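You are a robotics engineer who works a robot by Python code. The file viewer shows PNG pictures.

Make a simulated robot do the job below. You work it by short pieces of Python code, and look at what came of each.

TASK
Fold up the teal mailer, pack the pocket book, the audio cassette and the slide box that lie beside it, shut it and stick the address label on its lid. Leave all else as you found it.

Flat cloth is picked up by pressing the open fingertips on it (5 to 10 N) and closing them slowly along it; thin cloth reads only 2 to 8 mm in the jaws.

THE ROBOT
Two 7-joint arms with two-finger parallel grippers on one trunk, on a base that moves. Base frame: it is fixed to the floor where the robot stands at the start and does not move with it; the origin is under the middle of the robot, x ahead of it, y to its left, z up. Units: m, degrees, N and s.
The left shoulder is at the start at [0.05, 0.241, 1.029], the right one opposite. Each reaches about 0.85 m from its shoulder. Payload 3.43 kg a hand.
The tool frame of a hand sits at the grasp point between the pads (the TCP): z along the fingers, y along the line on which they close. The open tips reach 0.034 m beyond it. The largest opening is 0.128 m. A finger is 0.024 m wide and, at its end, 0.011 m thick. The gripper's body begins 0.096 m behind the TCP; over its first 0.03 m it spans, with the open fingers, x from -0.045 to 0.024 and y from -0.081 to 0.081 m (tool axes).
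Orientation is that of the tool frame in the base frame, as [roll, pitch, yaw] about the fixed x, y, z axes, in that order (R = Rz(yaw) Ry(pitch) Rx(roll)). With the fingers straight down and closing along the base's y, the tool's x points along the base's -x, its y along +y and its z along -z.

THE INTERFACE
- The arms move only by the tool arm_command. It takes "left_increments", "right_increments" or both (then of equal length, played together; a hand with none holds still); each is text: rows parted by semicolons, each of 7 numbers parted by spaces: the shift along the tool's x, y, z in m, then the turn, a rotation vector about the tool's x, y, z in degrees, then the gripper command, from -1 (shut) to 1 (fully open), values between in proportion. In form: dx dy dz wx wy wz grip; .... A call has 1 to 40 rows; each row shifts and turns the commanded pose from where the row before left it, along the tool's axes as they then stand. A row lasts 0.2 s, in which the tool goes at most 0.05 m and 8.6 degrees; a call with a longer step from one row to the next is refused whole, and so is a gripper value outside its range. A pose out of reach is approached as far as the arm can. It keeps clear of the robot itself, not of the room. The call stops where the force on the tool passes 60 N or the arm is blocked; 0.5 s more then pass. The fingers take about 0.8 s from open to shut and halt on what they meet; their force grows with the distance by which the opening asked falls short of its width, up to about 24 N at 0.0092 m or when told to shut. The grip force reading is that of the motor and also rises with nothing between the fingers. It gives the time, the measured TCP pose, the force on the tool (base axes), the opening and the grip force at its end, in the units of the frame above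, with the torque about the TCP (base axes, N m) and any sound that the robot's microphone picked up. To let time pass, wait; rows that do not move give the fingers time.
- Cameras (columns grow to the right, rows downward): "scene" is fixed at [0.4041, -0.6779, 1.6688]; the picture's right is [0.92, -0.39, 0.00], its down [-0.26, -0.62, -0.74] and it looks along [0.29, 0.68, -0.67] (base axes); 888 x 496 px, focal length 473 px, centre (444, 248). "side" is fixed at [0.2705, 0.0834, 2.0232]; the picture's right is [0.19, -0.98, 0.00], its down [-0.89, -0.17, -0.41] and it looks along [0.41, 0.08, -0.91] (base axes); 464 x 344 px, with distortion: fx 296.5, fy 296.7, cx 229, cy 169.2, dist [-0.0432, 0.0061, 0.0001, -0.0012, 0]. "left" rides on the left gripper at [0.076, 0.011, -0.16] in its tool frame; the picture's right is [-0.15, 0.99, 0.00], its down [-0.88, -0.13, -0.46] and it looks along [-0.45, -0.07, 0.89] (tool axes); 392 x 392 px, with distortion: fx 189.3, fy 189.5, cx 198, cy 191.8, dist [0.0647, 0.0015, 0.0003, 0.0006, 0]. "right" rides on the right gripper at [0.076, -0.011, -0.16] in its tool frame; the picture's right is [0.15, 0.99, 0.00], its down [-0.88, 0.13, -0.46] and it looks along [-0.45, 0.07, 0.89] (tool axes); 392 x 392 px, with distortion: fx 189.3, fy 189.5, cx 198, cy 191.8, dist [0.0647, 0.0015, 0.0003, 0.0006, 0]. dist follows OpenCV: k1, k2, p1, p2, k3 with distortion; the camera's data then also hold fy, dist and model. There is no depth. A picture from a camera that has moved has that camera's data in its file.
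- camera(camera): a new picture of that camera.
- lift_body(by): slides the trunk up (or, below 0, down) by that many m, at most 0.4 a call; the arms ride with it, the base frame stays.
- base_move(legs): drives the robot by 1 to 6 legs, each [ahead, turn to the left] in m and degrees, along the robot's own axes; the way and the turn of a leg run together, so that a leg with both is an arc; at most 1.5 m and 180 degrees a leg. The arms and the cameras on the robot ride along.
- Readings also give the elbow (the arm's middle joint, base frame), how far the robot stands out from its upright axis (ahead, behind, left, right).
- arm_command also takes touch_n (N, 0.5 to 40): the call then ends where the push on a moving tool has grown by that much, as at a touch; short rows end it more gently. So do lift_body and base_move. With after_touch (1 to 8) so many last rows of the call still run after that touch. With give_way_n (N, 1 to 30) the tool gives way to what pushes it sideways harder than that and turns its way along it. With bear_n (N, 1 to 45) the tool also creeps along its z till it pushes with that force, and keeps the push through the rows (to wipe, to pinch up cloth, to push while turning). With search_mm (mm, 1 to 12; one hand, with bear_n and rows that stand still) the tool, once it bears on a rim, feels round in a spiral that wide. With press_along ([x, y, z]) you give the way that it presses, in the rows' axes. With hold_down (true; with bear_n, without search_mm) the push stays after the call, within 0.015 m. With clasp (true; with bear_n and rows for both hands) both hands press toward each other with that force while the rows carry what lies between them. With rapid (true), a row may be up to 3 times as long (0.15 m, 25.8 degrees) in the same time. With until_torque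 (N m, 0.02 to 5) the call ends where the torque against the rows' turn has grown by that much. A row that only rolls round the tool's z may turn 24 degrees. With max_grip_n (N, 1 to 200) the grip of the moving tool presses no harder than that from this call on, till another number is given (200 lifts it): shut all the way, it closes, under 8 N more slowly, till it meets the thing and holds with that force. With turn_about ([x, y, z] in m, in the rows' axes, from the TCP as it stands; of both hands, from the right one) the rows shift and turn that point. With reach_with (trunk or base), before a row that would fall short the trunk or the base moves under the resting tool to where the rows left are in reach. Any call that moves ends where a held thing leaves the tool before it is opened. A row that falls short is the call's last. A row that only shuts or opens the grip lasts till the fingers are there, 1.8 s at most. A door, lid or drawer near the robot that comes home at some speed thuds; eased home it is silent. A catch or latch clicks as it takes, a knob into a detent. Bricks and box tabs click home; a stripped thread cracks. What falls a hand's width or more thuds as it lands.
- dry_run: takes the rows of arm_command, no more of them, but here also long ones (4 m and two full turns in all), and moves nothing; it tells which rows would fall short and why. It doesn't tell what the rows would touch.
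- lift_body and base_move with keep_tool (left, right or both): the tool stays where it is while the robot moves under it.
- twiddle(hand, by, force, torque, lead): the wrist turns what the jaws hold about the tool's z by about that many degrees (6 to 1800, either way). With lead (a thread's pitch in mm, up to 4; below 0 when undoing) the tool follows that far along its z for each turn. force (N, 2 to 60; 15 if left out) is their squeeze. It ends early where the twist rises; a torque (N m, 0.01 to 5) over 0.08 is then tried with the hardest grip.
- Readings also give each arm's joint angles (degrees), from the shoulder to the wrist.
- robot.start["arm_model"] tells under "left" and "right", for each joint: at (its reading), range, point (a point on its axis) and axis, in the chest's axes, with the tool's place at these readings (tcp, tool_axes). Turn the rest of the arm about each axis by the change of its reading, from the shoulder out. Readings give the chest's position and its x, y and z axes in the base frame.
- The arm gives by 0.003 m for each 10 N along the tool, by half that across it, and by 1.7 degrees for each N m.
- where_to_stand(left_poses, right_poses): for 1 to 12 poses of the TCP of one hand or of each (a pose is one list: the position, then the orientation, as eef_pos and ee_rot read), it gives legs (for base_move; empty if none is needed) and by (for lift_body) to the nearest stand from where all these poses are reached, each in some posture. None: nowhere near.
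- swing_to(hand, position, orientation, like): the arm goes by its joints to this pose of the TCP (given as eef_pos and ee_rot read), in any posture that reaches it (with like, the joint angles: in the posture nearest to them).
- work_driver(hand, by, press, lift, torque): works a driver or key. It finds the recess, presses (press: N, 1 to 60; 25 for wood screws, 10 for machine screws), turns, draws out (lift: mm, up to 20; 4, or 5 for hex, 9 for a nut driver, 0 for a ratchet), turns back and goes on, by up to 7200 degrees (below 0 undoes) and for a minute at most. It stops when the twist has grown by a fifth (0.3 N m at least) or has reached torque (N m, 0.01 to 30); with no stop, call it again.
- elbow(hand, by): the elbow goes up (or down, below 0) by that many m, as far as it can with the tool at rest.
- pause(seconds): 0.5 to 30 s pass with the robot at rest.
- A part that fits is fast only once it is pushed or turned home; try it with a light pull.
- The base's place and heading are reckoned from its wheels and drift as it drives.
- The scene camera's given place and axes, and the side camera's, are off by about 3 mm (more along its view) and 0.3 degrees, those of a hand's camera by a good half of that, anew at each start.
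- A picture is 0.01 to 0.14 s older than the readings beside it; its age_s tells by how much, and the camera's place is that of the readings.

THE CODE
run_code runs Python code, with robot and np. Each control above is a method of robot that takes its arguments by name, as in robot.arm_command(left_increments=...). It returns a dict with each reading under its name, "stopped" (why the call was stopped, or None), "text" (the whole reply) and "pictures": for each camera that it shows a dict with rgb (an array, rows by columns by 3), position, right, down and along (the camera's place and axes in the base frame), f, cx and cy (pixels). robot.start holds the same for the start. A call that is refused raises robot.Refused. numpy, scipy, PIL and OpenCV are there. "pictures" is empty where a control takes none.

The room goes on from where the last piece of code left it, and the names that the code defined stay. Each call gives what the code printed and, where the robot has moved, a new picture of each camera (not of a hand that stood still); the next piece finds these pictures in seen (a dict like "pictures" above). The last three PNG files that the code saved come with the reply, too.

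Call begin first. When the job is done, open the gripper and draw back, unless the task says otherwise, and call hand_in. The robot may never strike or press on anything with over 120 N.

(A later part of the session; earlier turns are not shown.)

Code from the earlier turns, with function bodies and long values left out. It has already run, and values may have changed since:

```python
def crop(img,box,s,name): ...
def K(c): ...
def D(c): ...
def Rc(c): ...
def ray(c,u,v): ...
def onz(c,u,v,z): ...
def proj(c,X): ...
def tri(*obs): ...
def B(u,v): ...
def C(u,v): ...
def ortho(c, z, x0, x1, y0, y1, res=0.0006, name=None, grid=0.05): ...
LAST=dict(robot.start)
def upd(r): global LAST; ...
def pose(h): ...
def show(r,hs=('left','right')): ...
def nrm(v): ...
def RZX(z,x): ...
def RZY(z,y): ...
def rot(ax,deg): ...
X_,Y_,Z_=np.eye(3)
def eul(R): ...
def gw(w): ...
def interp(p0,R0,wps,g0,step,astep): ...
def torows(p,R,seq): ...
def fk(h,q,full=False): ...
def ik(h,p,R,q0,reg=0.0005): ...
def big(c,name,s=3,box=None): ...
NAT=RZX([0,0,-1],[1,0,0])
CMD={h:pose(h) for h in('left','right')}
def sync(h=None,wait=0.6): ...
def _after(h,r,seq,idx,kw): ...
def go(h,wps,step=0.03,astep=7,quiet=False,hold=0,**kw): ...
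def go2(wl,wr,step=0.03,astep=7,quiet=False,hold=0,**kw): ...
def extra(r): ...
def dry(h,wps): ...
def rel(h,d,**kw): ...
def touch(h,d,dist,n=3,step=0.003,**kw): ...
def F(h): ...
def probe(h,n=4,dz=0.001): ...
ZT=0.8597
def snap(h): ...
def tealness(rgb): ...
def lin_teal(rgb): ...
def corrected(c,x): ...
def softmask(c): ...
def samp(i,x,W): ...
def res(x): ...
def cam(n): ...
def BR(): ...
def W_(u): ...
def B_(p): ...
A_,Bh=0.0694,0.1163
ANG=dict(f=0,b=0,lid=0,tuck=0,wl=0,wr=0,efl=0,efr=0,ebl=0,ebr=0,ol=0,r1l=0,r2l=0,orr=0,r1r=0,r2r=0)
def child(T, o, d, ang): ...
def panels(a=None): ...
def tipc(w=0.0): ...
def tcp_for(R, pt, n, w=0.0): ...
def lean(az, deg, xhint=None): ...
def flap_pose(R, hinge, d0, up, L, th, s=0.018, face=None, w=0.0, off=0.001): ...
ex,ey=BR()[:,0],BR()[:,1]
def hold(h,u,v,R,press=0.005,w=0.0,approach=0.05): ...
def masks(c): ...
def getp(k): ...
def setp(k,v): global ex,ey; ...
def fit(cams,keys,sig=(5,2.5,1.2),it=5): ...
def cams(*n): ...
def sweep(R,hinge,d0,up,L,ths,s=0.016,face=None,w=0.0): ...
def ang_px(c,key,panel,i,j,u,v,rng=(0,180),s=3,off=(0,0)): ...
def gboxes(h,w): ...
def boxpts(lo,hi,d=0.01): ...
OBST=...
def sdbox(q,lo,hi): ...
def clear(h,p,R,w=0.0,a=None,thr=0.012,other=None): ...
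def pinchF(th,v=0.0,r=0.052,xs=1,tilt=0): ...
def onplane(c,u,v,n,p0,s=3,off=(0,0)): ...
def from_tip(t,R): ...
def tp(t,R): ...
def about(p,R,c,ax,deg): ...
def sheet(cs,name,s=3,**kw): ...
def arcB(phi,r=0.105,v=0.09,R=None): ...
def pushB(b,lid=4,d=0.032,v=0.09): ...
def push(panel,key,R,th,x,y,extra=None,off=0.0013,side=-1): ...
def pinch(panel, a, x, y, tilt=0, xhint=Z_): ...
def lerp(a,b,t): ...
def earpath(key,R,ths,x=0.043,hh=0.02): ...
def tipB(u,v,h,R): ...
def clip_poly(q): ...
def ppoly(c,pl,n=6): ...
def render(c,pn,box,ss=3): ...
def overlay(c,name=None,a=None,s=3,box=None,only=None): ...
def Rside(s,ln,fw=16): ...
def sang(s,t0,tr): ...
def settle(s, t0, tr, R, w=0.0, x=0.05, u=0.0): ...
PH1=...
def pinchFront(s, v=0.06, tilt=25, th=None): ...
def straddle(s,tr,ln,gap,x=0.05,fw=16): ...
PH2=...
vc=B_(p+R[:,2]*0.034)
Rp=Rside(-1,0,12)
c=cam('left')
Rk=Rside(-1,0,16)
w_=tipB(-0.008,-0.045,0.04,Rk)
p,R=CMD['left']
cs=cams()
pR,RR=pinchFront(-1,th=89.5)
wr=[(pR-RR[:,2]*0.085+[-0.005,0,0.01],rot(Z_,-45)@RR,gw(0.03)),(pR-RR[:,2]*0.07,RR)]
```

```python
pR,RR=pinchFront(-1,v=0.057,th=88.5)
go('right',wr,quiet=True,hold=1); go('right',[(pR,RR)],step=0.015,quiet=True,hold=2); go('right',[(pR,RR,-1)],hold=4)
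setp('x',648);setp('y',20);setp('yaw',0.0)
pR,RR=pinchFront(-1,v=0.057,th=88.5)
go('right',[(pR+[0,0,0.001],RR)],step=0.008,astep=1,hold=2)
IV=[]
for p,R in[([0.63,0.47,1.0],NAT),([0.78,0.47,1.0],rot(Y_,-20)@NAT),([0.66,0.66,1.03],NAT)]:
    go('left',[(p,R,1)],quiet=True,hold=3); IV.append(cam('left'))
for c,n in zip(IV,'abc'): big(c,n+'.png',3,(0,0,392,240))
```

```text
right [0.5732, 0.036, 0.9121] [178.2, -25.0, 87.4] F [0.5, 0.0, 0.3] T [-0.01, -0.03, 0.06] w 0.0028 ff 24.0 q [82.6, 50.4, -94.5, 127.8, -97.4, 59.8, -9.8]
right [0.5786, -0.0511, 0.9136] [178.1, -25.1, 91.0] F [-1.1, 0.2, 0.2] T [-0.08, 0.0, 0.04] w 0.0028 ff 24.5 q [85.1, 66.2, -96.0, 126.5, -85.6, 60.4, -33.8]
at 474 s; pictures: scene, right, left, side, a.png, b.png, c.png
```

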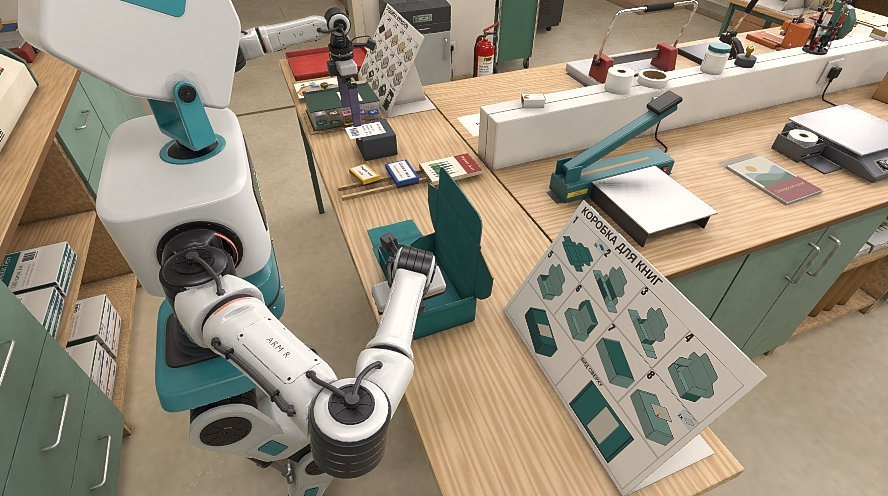

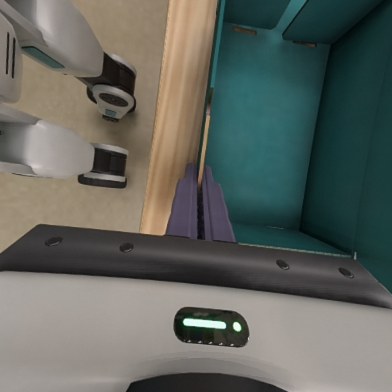

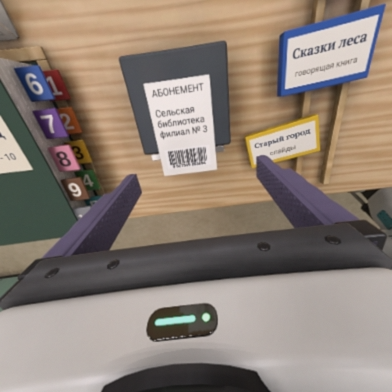

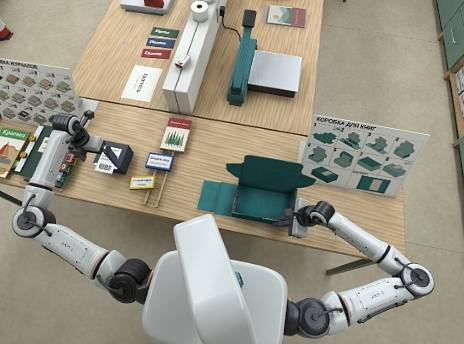

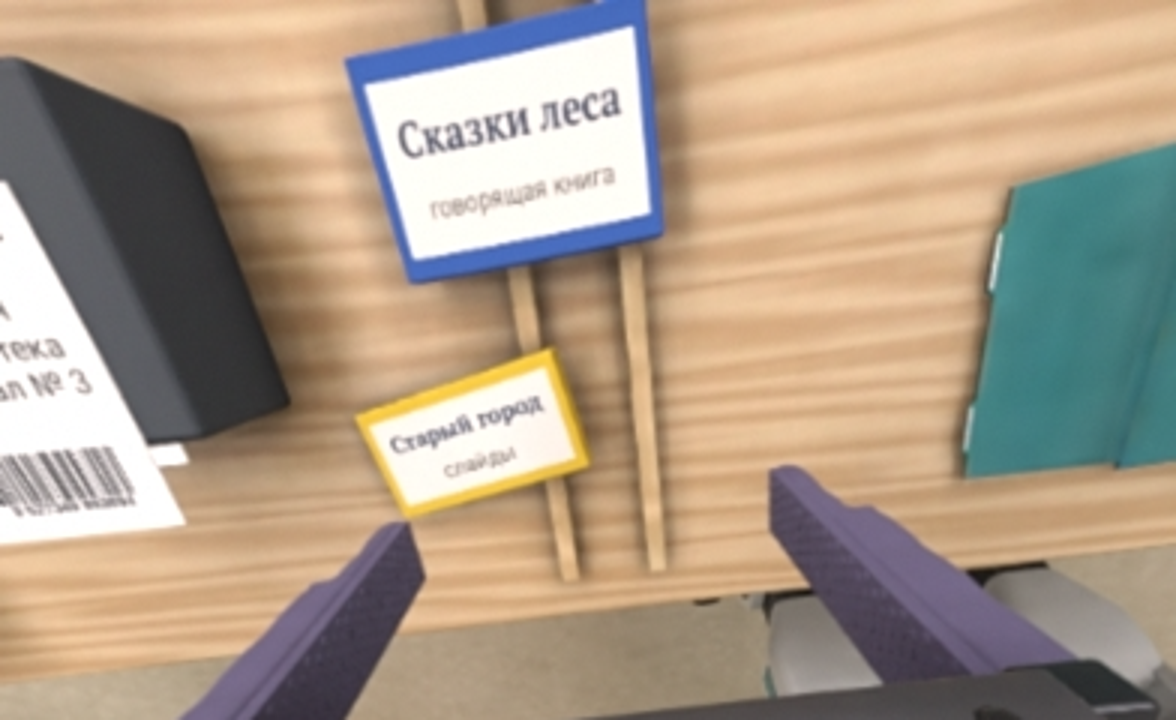

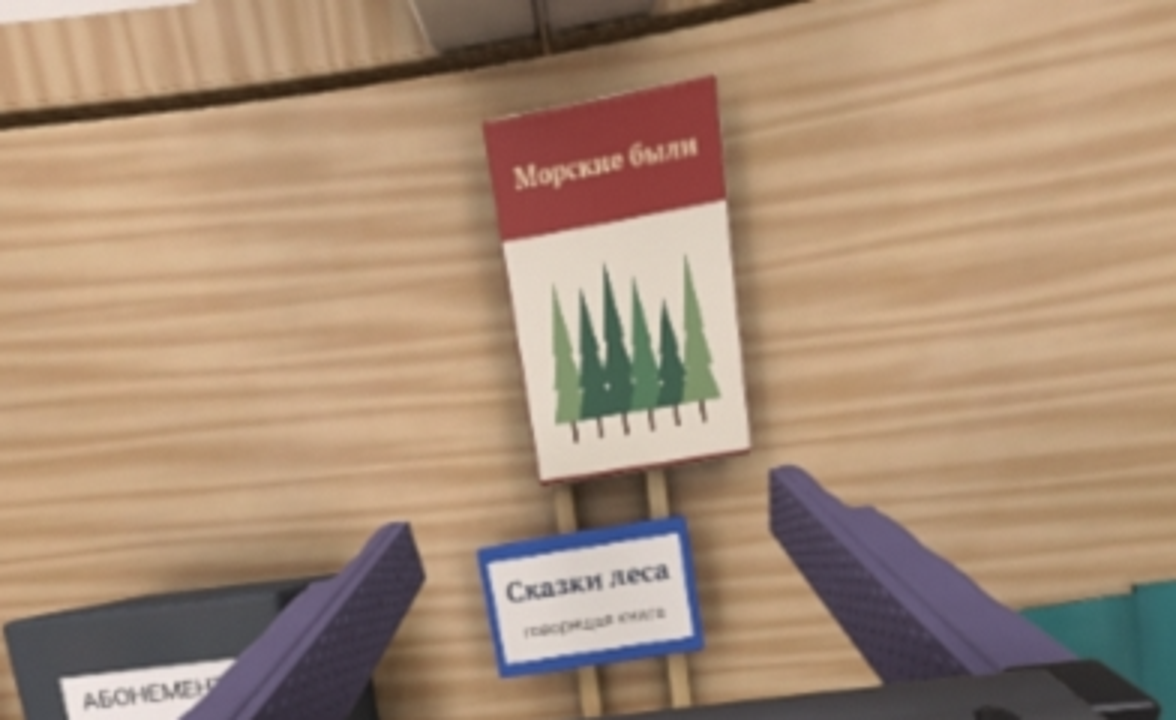

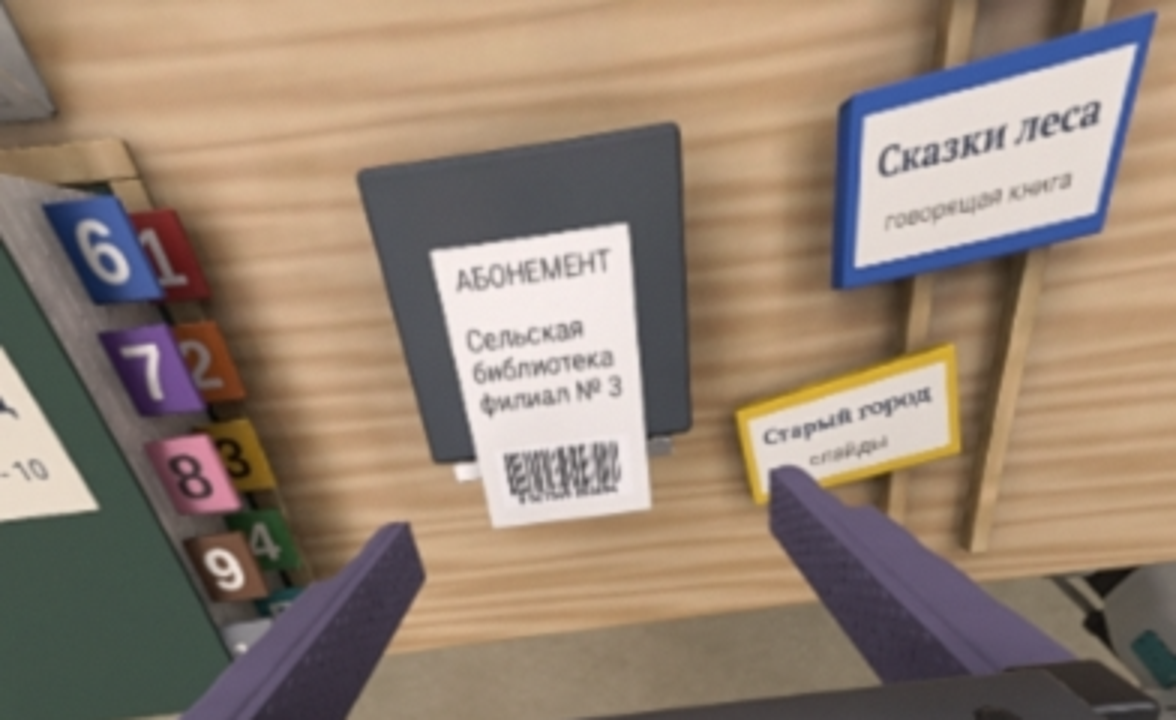

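```python
def I3(i,u,v): return (IV[i],u/3-0.5,v/3-0.5)
for nm,obs in dict(sFL=[I3(0,356,416),I3(2,737,411)],sFR=[I3(0,553,348),I3(2,955,343)],sNR=[I3(0,590,466),I3(2,961,451)],sNL=[I3(0,408,518),I3(2,756,505)],
  cFL=[I3(0,346,60),I3(1,477,551),I3(2,853,97)],cNL=[I3(0,410,283),I3(1,501,678),I3(2,846,289)],cNR=[I3(0,663,235),I3(1,704,649),I3(2,1103,231)],cFR=[I3(1,684,516),I3(2,1157,12)],
  lNR=[I3(0,186,524),I3(2,651,508)],lFR=[I3(0,8,181),I3(2,628,223)],rail=[I3(0,570,580),I3(0,570,580)][:0]+[I3(0,657,570),I3(2,977,551)]).items():
    X,e=tri(*obs); print(nm,X-[0,0,ZT],e)
print('book',[onz(IV[1],u/3-.5,v/3-.5,ZT+0.03)[:2] for u,v in((484,122),(716,74),(750,450),(541,484))])
cs=cams('right','scene','side'); fit(cs,['x','y','yaw','b','f'],sig=(2,1.2))
```

```text
sFL [0.665  0.5835 0.0088] [0.0007, 0.0007]
sFR [0.6832 0.4798 0.0198] [0.0003, 0.0003]
sNR [0.6282 0.4709 0.0234] [0.0008, 0.0008]
sNL [0.6091 0.5741 0.009 ] [0.0005, 0.0005]
cFL [0.786  0.5376 0.0233] [0.0011, 0.0013, 0.0002]
cNL [0.7169 0.5357 0.0249] [0.0009, 0.0011, 0.0004]
cNR [0.7191 0.4272 0.0226] [0.0008, 0.0006, 0.0006]
cFR [0.7892 0.4297 0.0234] [0.0007, 0.0007]
lNR [0.6401 0.639  0.0734] [0.0006, 0.0006]
lFR [0.755  0.6364 0.0726] [0.0004, 0.0004]
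rail [0.5572 0.4425 0.0055] [0.0008, 0.0008]
book [array([0.9771, 0.5006]), array([0.9776, 0.3965]), array([0.8174, 0.3955]), array([0.8156, 0.4994])]
fit {'x': (651.1, 0.3), 'y': (19.8, 0.4), 'yaw': (0.3, 0.1), 'b': (88.0, 0.1), 'f': (82.5, 0.4)} res 1119
at 474 s; pictures: none, as the robot has not moved
```

```python
OBST['slide']=boxpts([0.605,0.47,0.86],[0.69,0.585,0.885]); OBST['cass']=boxpts([0.715,0.425,0.865],[0.79,0.54,0.886]); OBST['book']=boxpts([0.815,0.393,0.865],[0.98,0.503,0.892]); OBST['rail']=boxpts([0.555,0.435,0.86],[0.82,0.498,0.87])
ANG['f']=88.5; setp('x',649)
R45l=Rside(1,45)
wl=[([0.62,0.45,1.03],NAT,-1),tipB(0,0.30,0.06,Rside(1,30)),tipB(0,0.29,0.03,R45l)]
for w in wl: print(clear('left',w[0],w[1],thr=0.02))
print(clear('left',*tipB(0,0.285,0.014,R45l),thr=0.02))
r=dry('left',wl+[settle(1,t0,tr,Rside(1,ln)) for t0,tr,ln in PH1[1::3]]+[straddle(1,*a) for a in PH2[::3]])
go('left',wl,quiet=True,hold=2)
cs=cams(); fit(cs[:2],['x','y','yaw','b'],sig=(2,1.2)); sheet(cs,'a.png')
```

```text
[]
[]
[]
['table/tip1:13', 'table/tip-1:5']
DRY left 15 every row is in reach
fit {'x': (650.5, 0.2), 'y': (15.6, 0.5), 'yaw': (0.5, 0.1), 'b': (87.0, 0.2)} res 1902
at 477 s; pictures: scene, left, side, a.png
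```

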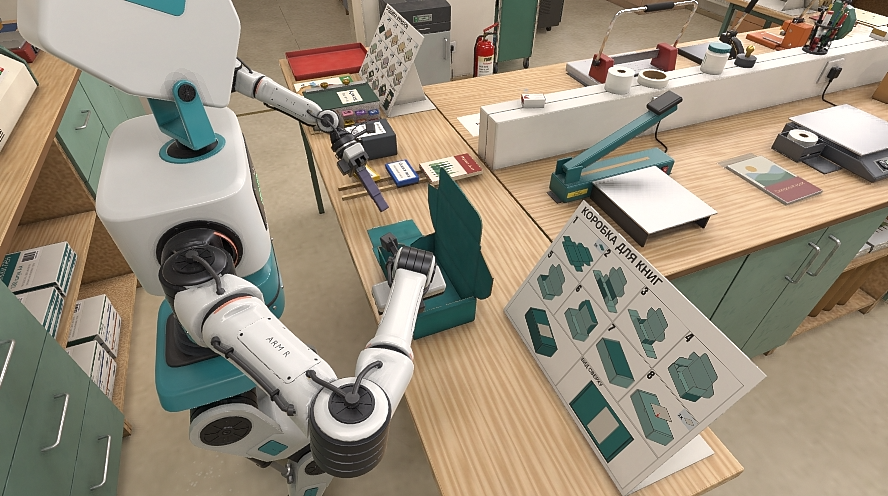

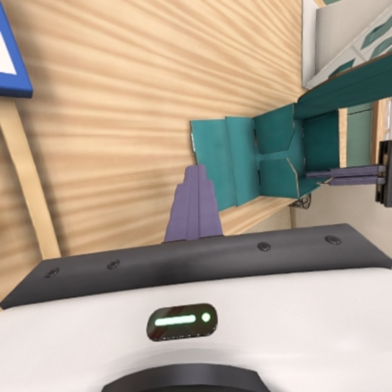

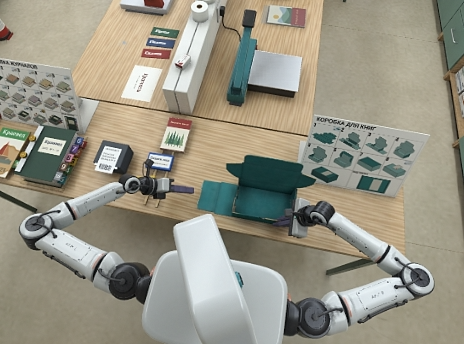

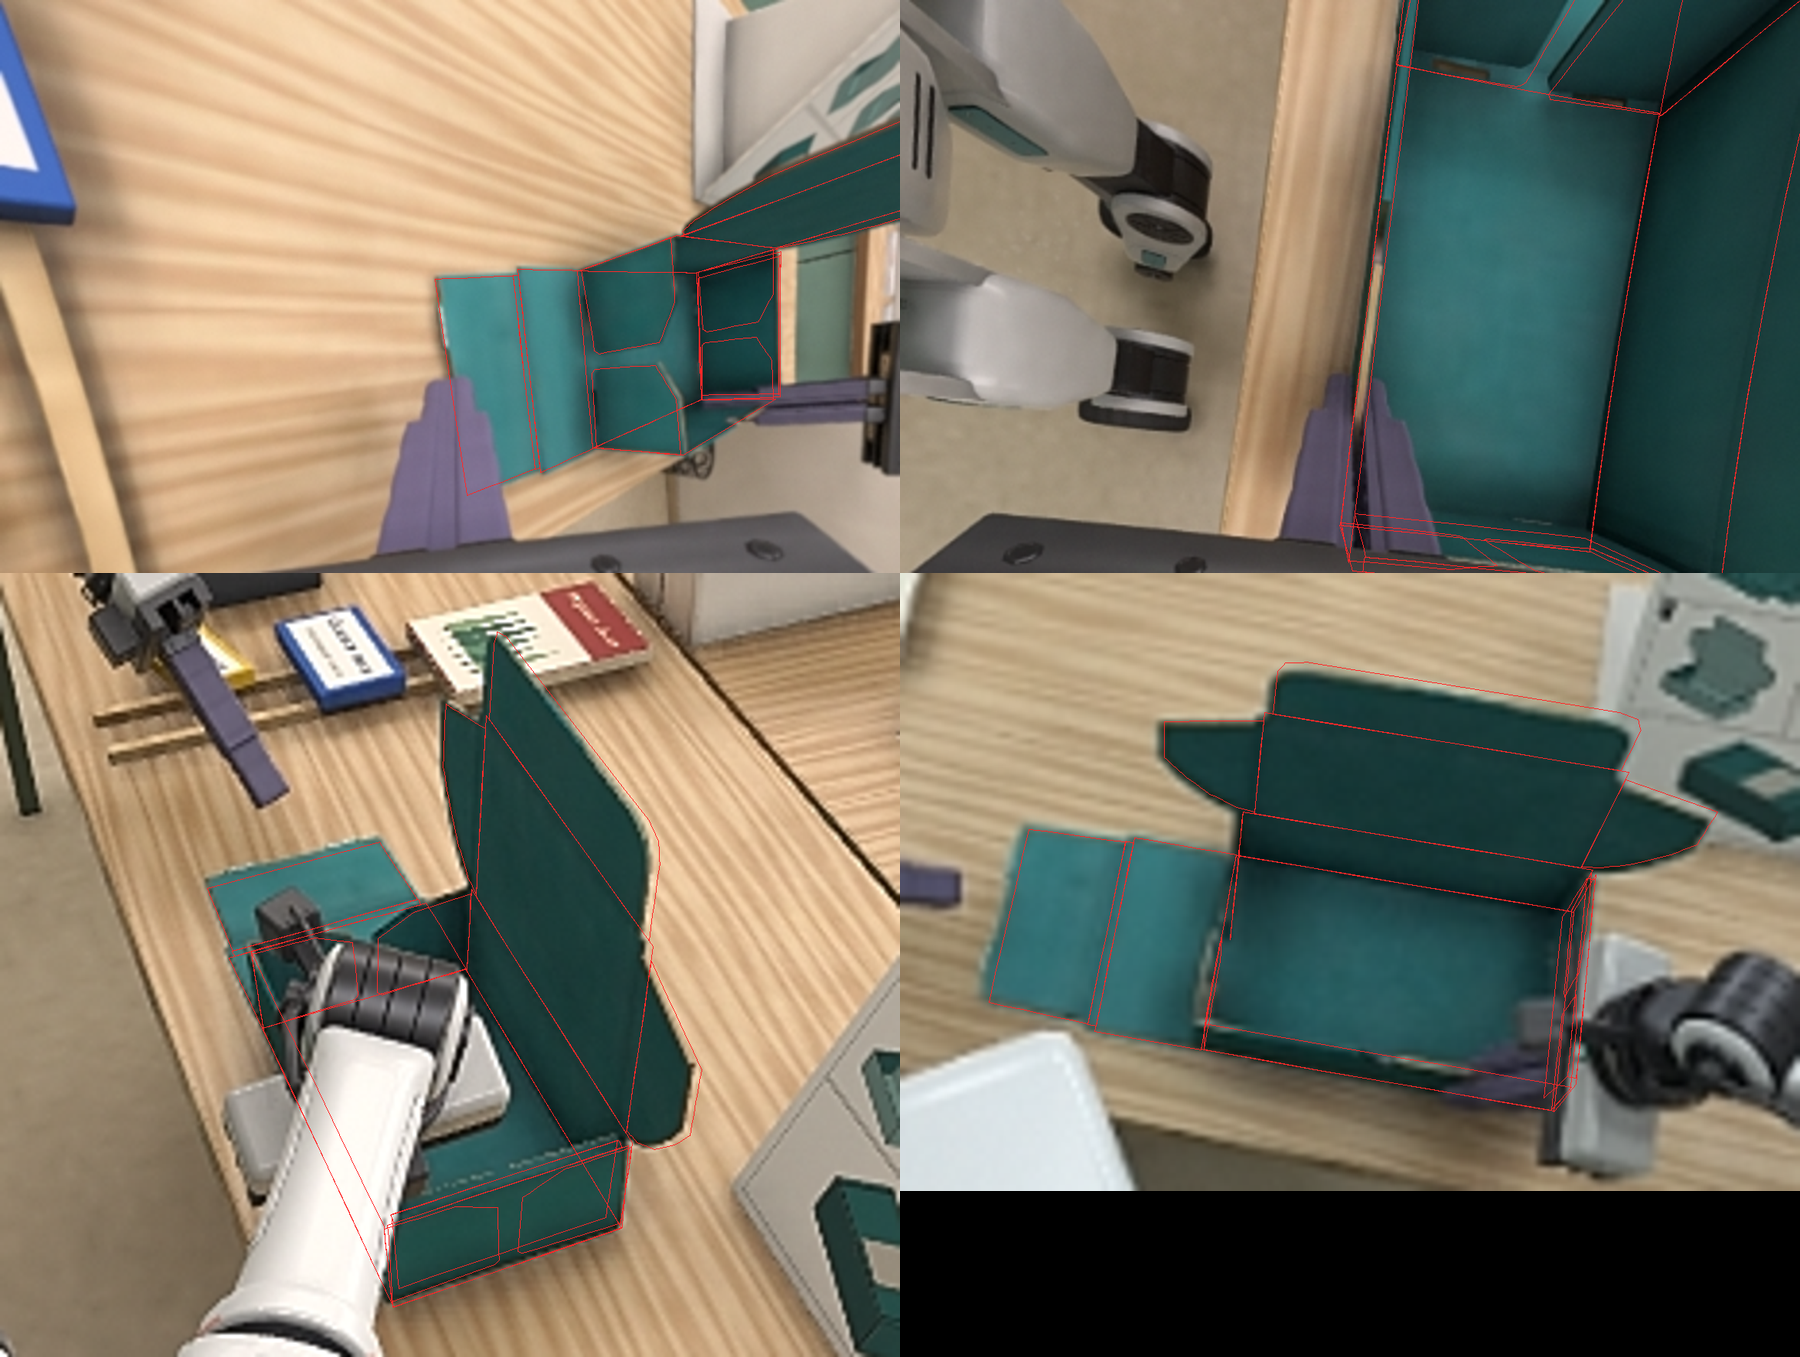

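```python
setp('x',650);setp('y',21);setp('yaw',0.3);ANG['b']=88.5
pR,RR=CMD['right']; pR=pR-[0,0,0.001]
go('right',[about(pR,RR,W_([0,-Bh,0]),ex,7.5)],step=0.005,astep=2,hold=3)
R45l=Rside(1,45)
go('left',[tipB(0,0.285,0.014,R45l)],step=0.01,hold=2,quiet=True)
c=cam('left'); big(c,'b.png',3,(0,0,392,240))
```

```text
right [0.5779, -0.0593, 0.918] [178.4, -32.3, 90.7] F [-0.3, -0.3, 0.6] T [-0.08, -0.02, -0.01] w 0.0028 ff 23.8 q [82.1, 71.7, -94.6, 125.0, -78.0, 55.7, -44.2]
at 480 s; pictures: scene, right, left, side, b.png
```

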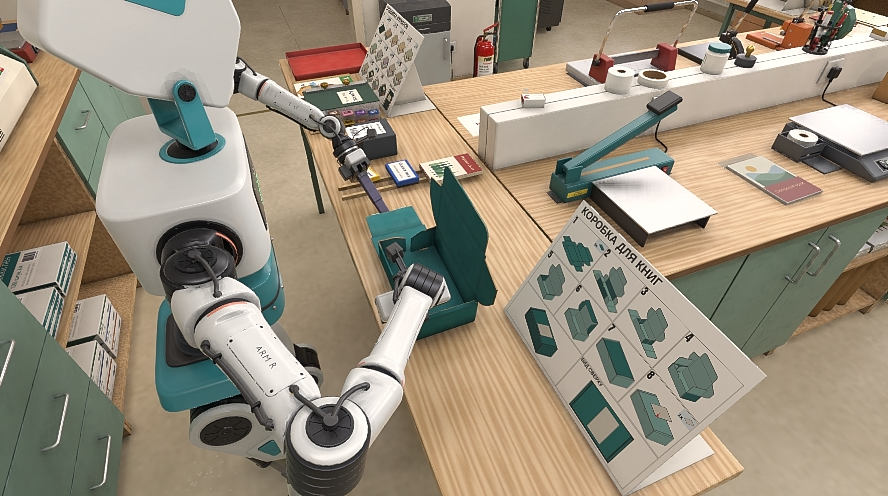

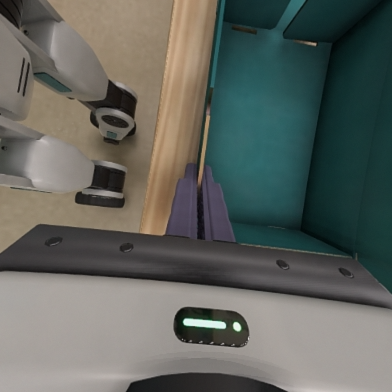

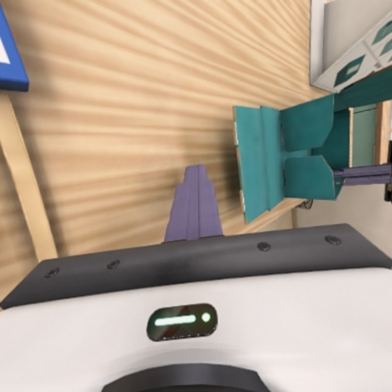

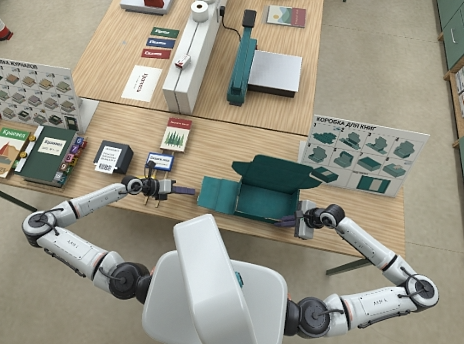

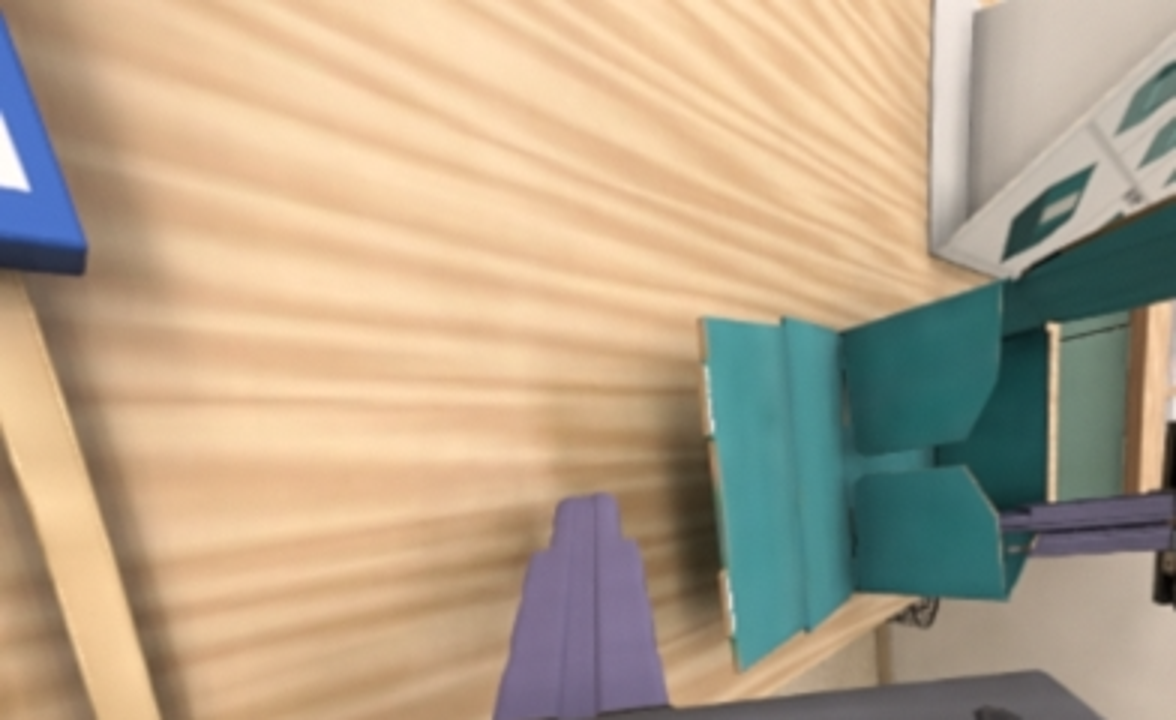

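```python
go('left',[tipB(0,0.246,0.014,R45l)],step=0.008,hold=1,quiet=True)
go('right',[(pR+[0,0,-0.0008],RR)],step=0.005,astep=2,hold=2)
path=[settle(1,t0,tr,Rside(1,ln)) for t0,tr,ln in PH1]
go('left',path[1:8],step=0.008,hold=2); show(LAST,('right',))
ANG.update(sang(1,64,38)); cs=cams(); sheet(cs,'a.png')
```

```text
right [0.5778, -0.0501, 0.9118] [178.2, -25.2, 90.9] F [1.6, -1.2, 2.2] T [-0.07, -0.06, -0.16] w 0.0028 ff 24.2 q [84.8, 66.4, -95.9, 126.7, -85.8, 60.3, -33.6]
left [0.6408, 0.195, 1.0043] [139.6, -12.5, 10.9] F [0.0, 0.8, -0.5] T [0.05, 0.02, 0.01] w 0.0001 ff 18.7 q [116.1, 54.4, -120.0, 127.7, -87.8, 32.8, 77.9]
right [0.5775, -0.05, 0.9118] [178.3, -25.2, 91.1] F [0.8, -0.8, 2.7] T [-0.05, -0.06, -0.13] w 0.0028 ff 24.4 q [84.9, 66.4, -95.8, 126.6, -85.4, 60.5, -33.9]
at 488 s; pictures: scene, right, left, side, a.png
```

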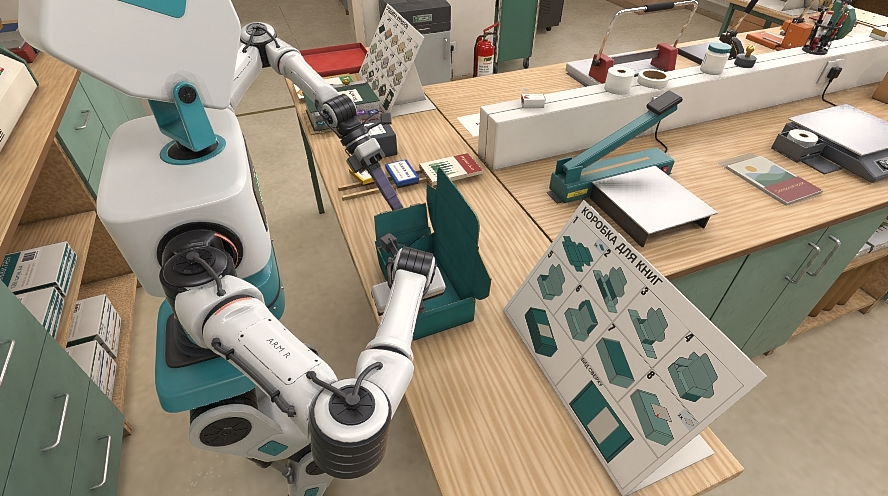

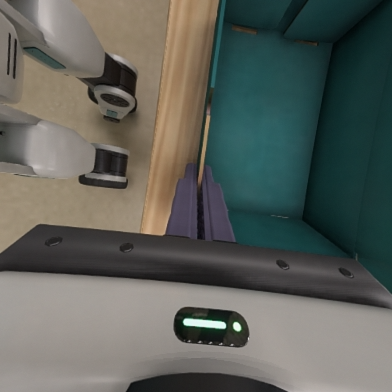

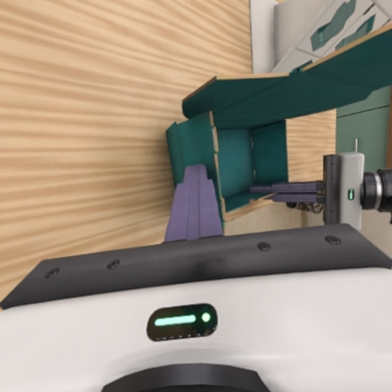

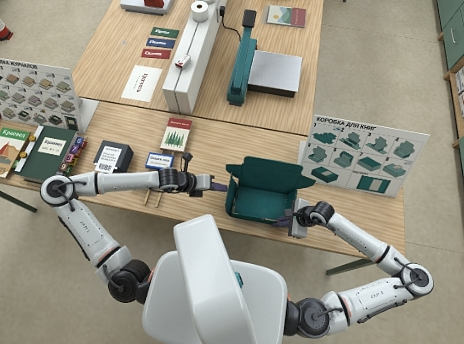

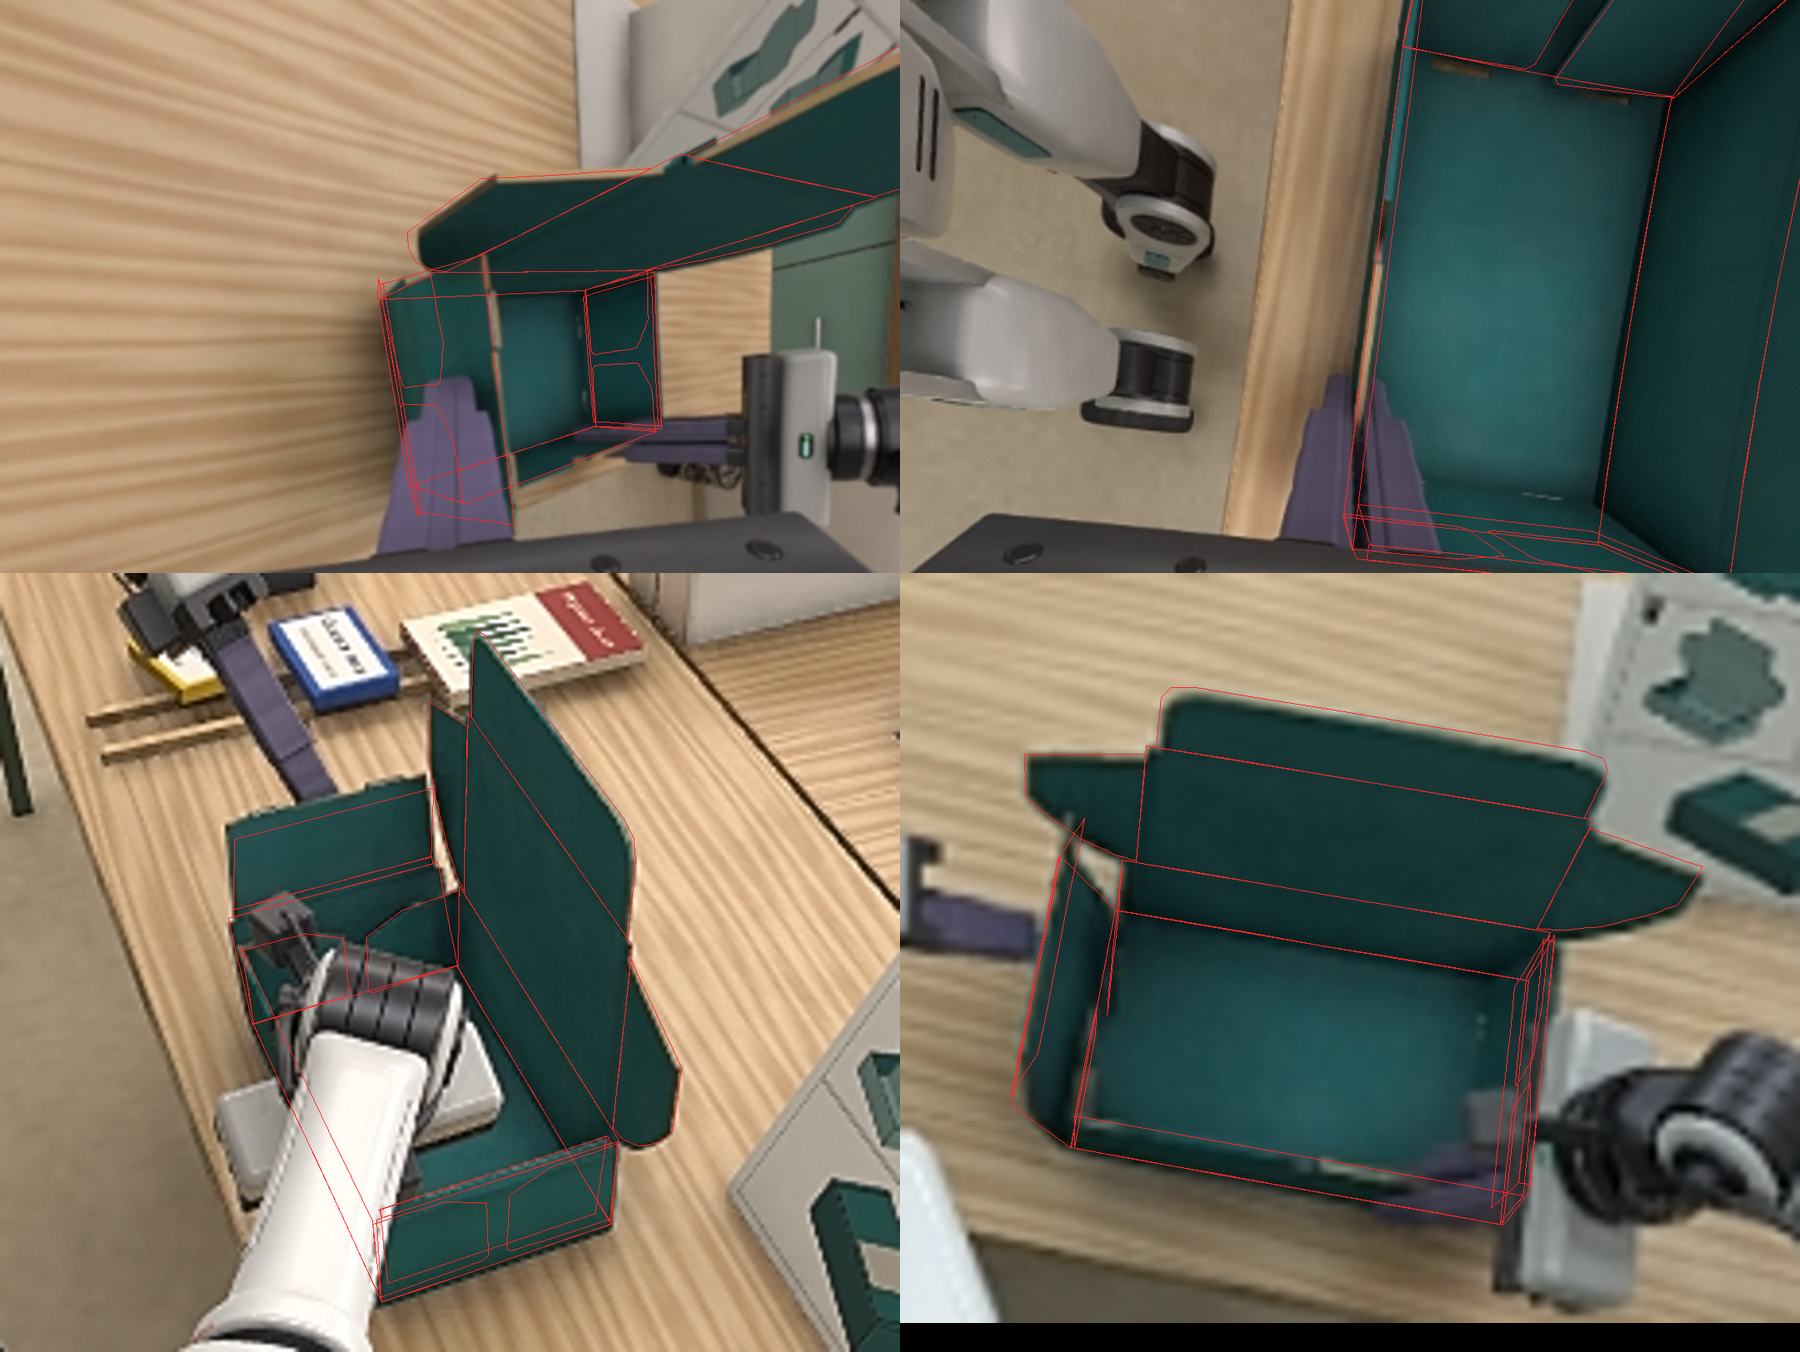

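```python
setp('y',18.5);setp('x',649.5)
ANG.update(sang(-1,90,168))
path=[settle(1,t0,tr,Rside(1,ln)) for t0,tr,ln in PH1]
go('left',path[8:],step=0.008,astep=5,hold=2)
R7=Rside(1,7)
go('left',[settle(1,90,76,R7,w) for w in np.arange(0,0.061,0.006)],step=0.01,hold=2); show(LAST,('right',))
ANG.update(sang(1,90,76)); cs=cams(); sheet(cs,'a.png')
```

```text
left [0.6394, 0.1023, 0.9876] [167.3, -16.1, 4.2] F [0.0, -0.4, 2.3] T [-0.06, -0.03, 0.01] w 0.0001 ff 18.7 q [120.6, 15.3, -115.7, 113.4, -86.9, 53.3, 98.8]
left [0.639, 0.1265, 0.9847] [172.1, -16.2, 2.6] F [-1.2, -0.7, 1.9] T [-0.09, 0.06, -0.04] w 0.0599 ff 0.6 q [121.6, 16.2, -116.7, 114.0, -85.6, 56.9, 96.2]
right [0.5773, -0.0499, 0.9118] [178.5, -25.1, 91.3] F [0.1, -0.3, 3.0] T [-0.03, 0.0, -0.01] w 0.0028 ff 23.6 q [84.7, 66.2, -95.9, 126.4, -85.5, 60.5, -34.1]
at 495 s; pictures: scene, left, side, a.png
```

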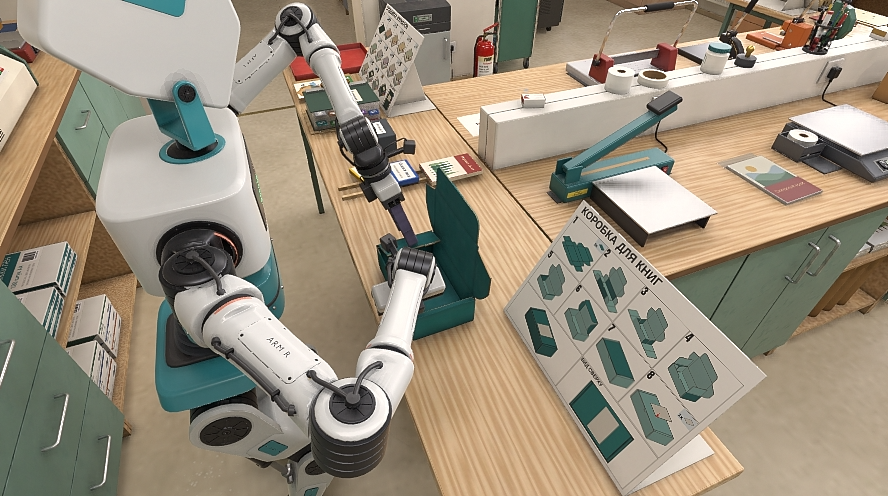

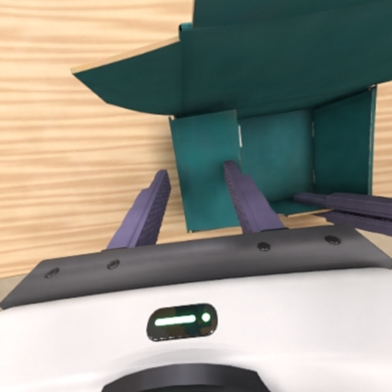

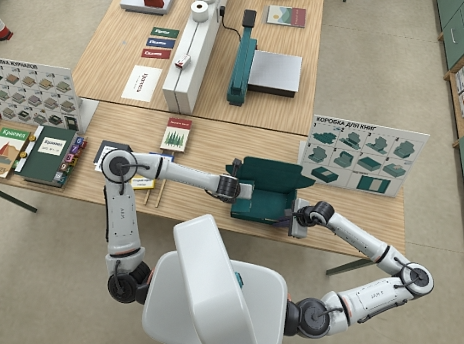

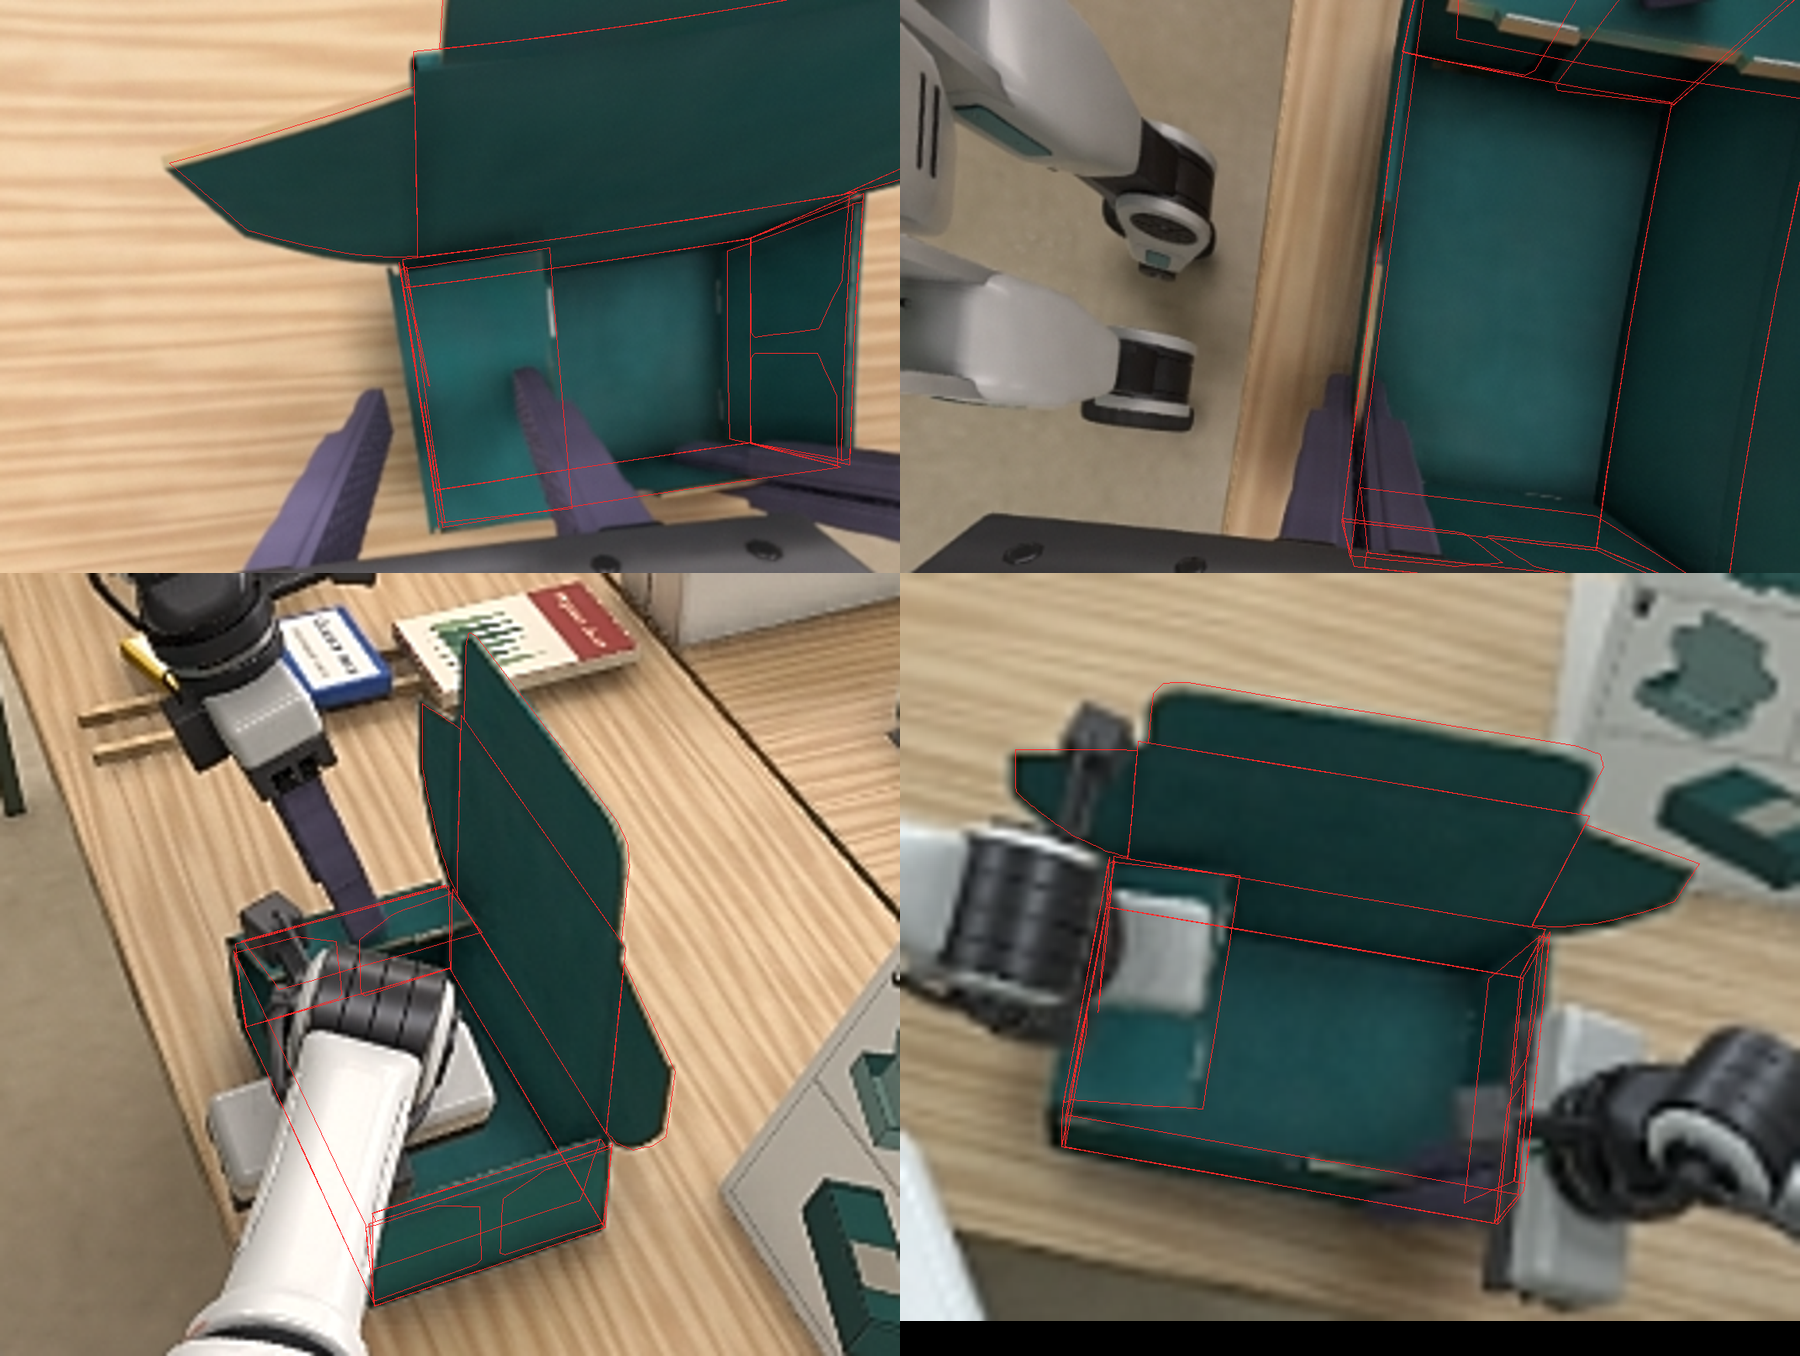

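```python
setp('y',20.5)
PH2b=[(84,7,0.011),(92,7,0.009),(102,6,0.006),(112,4,0.004),(122,3,0.003),(132,3,0.002),(142,3,0.002),(152,3,0.002),(160,3,0.002)]
P2=[straddle(1,*a) for a in PH2b]
go('left',P2[:4],step=0.005,hold=2)
for w in P2[4:]:
    r=go('left',[w],step=0.005,hold=2,quiet=True); print(LAST['left_gripper_width'],LAST['left_finger_force'],LAST['left_mean force'],LAST['left_torque'],LAST['right_mean force'])
ANG.update(sang(1,90,160)); cs=cams('left','right'); sheet(cs,'a.png')
```

```text
left [0.6407, 0.1186, 0.9548] [175.4, -16.3, 1.8] F [1.9, -0.8, 1.6] T [-0.08, 0.0, 0.05] w 0.0536 ff 0.0 q [119.4, 10.9, -119.5, 111.5, -87.7, 56.4, 98.7]
0.0496 0.3 [-1.18, -0.73, 2.12] [-0.07, 0.05, -0.02] [-0.09, 0.13, 2.89]
0.0452 1.0 [-0.11, -0.85, 2.09] [-0.12, -0.02, 0.03] [-0.47, -0.03, 2.78]
0.0391 0.9 [0.04, -1.71, 2.51] [-0.08, 0.0, -0.02] [-0.52, 1.08, 2.93]
0.0336 1.3 [0.27, -1.31, 2.47] [-0.06, -0.04, 0.03] [-1.17, 1.5, 2.35]
0.0279 1.0 [-0.31, -1.88, 1.87] [-0.11, 0.01, 0.0] [-0.6, 1.08, 2.53]
at 502 s; pictures: scene, left, side, a.png
```

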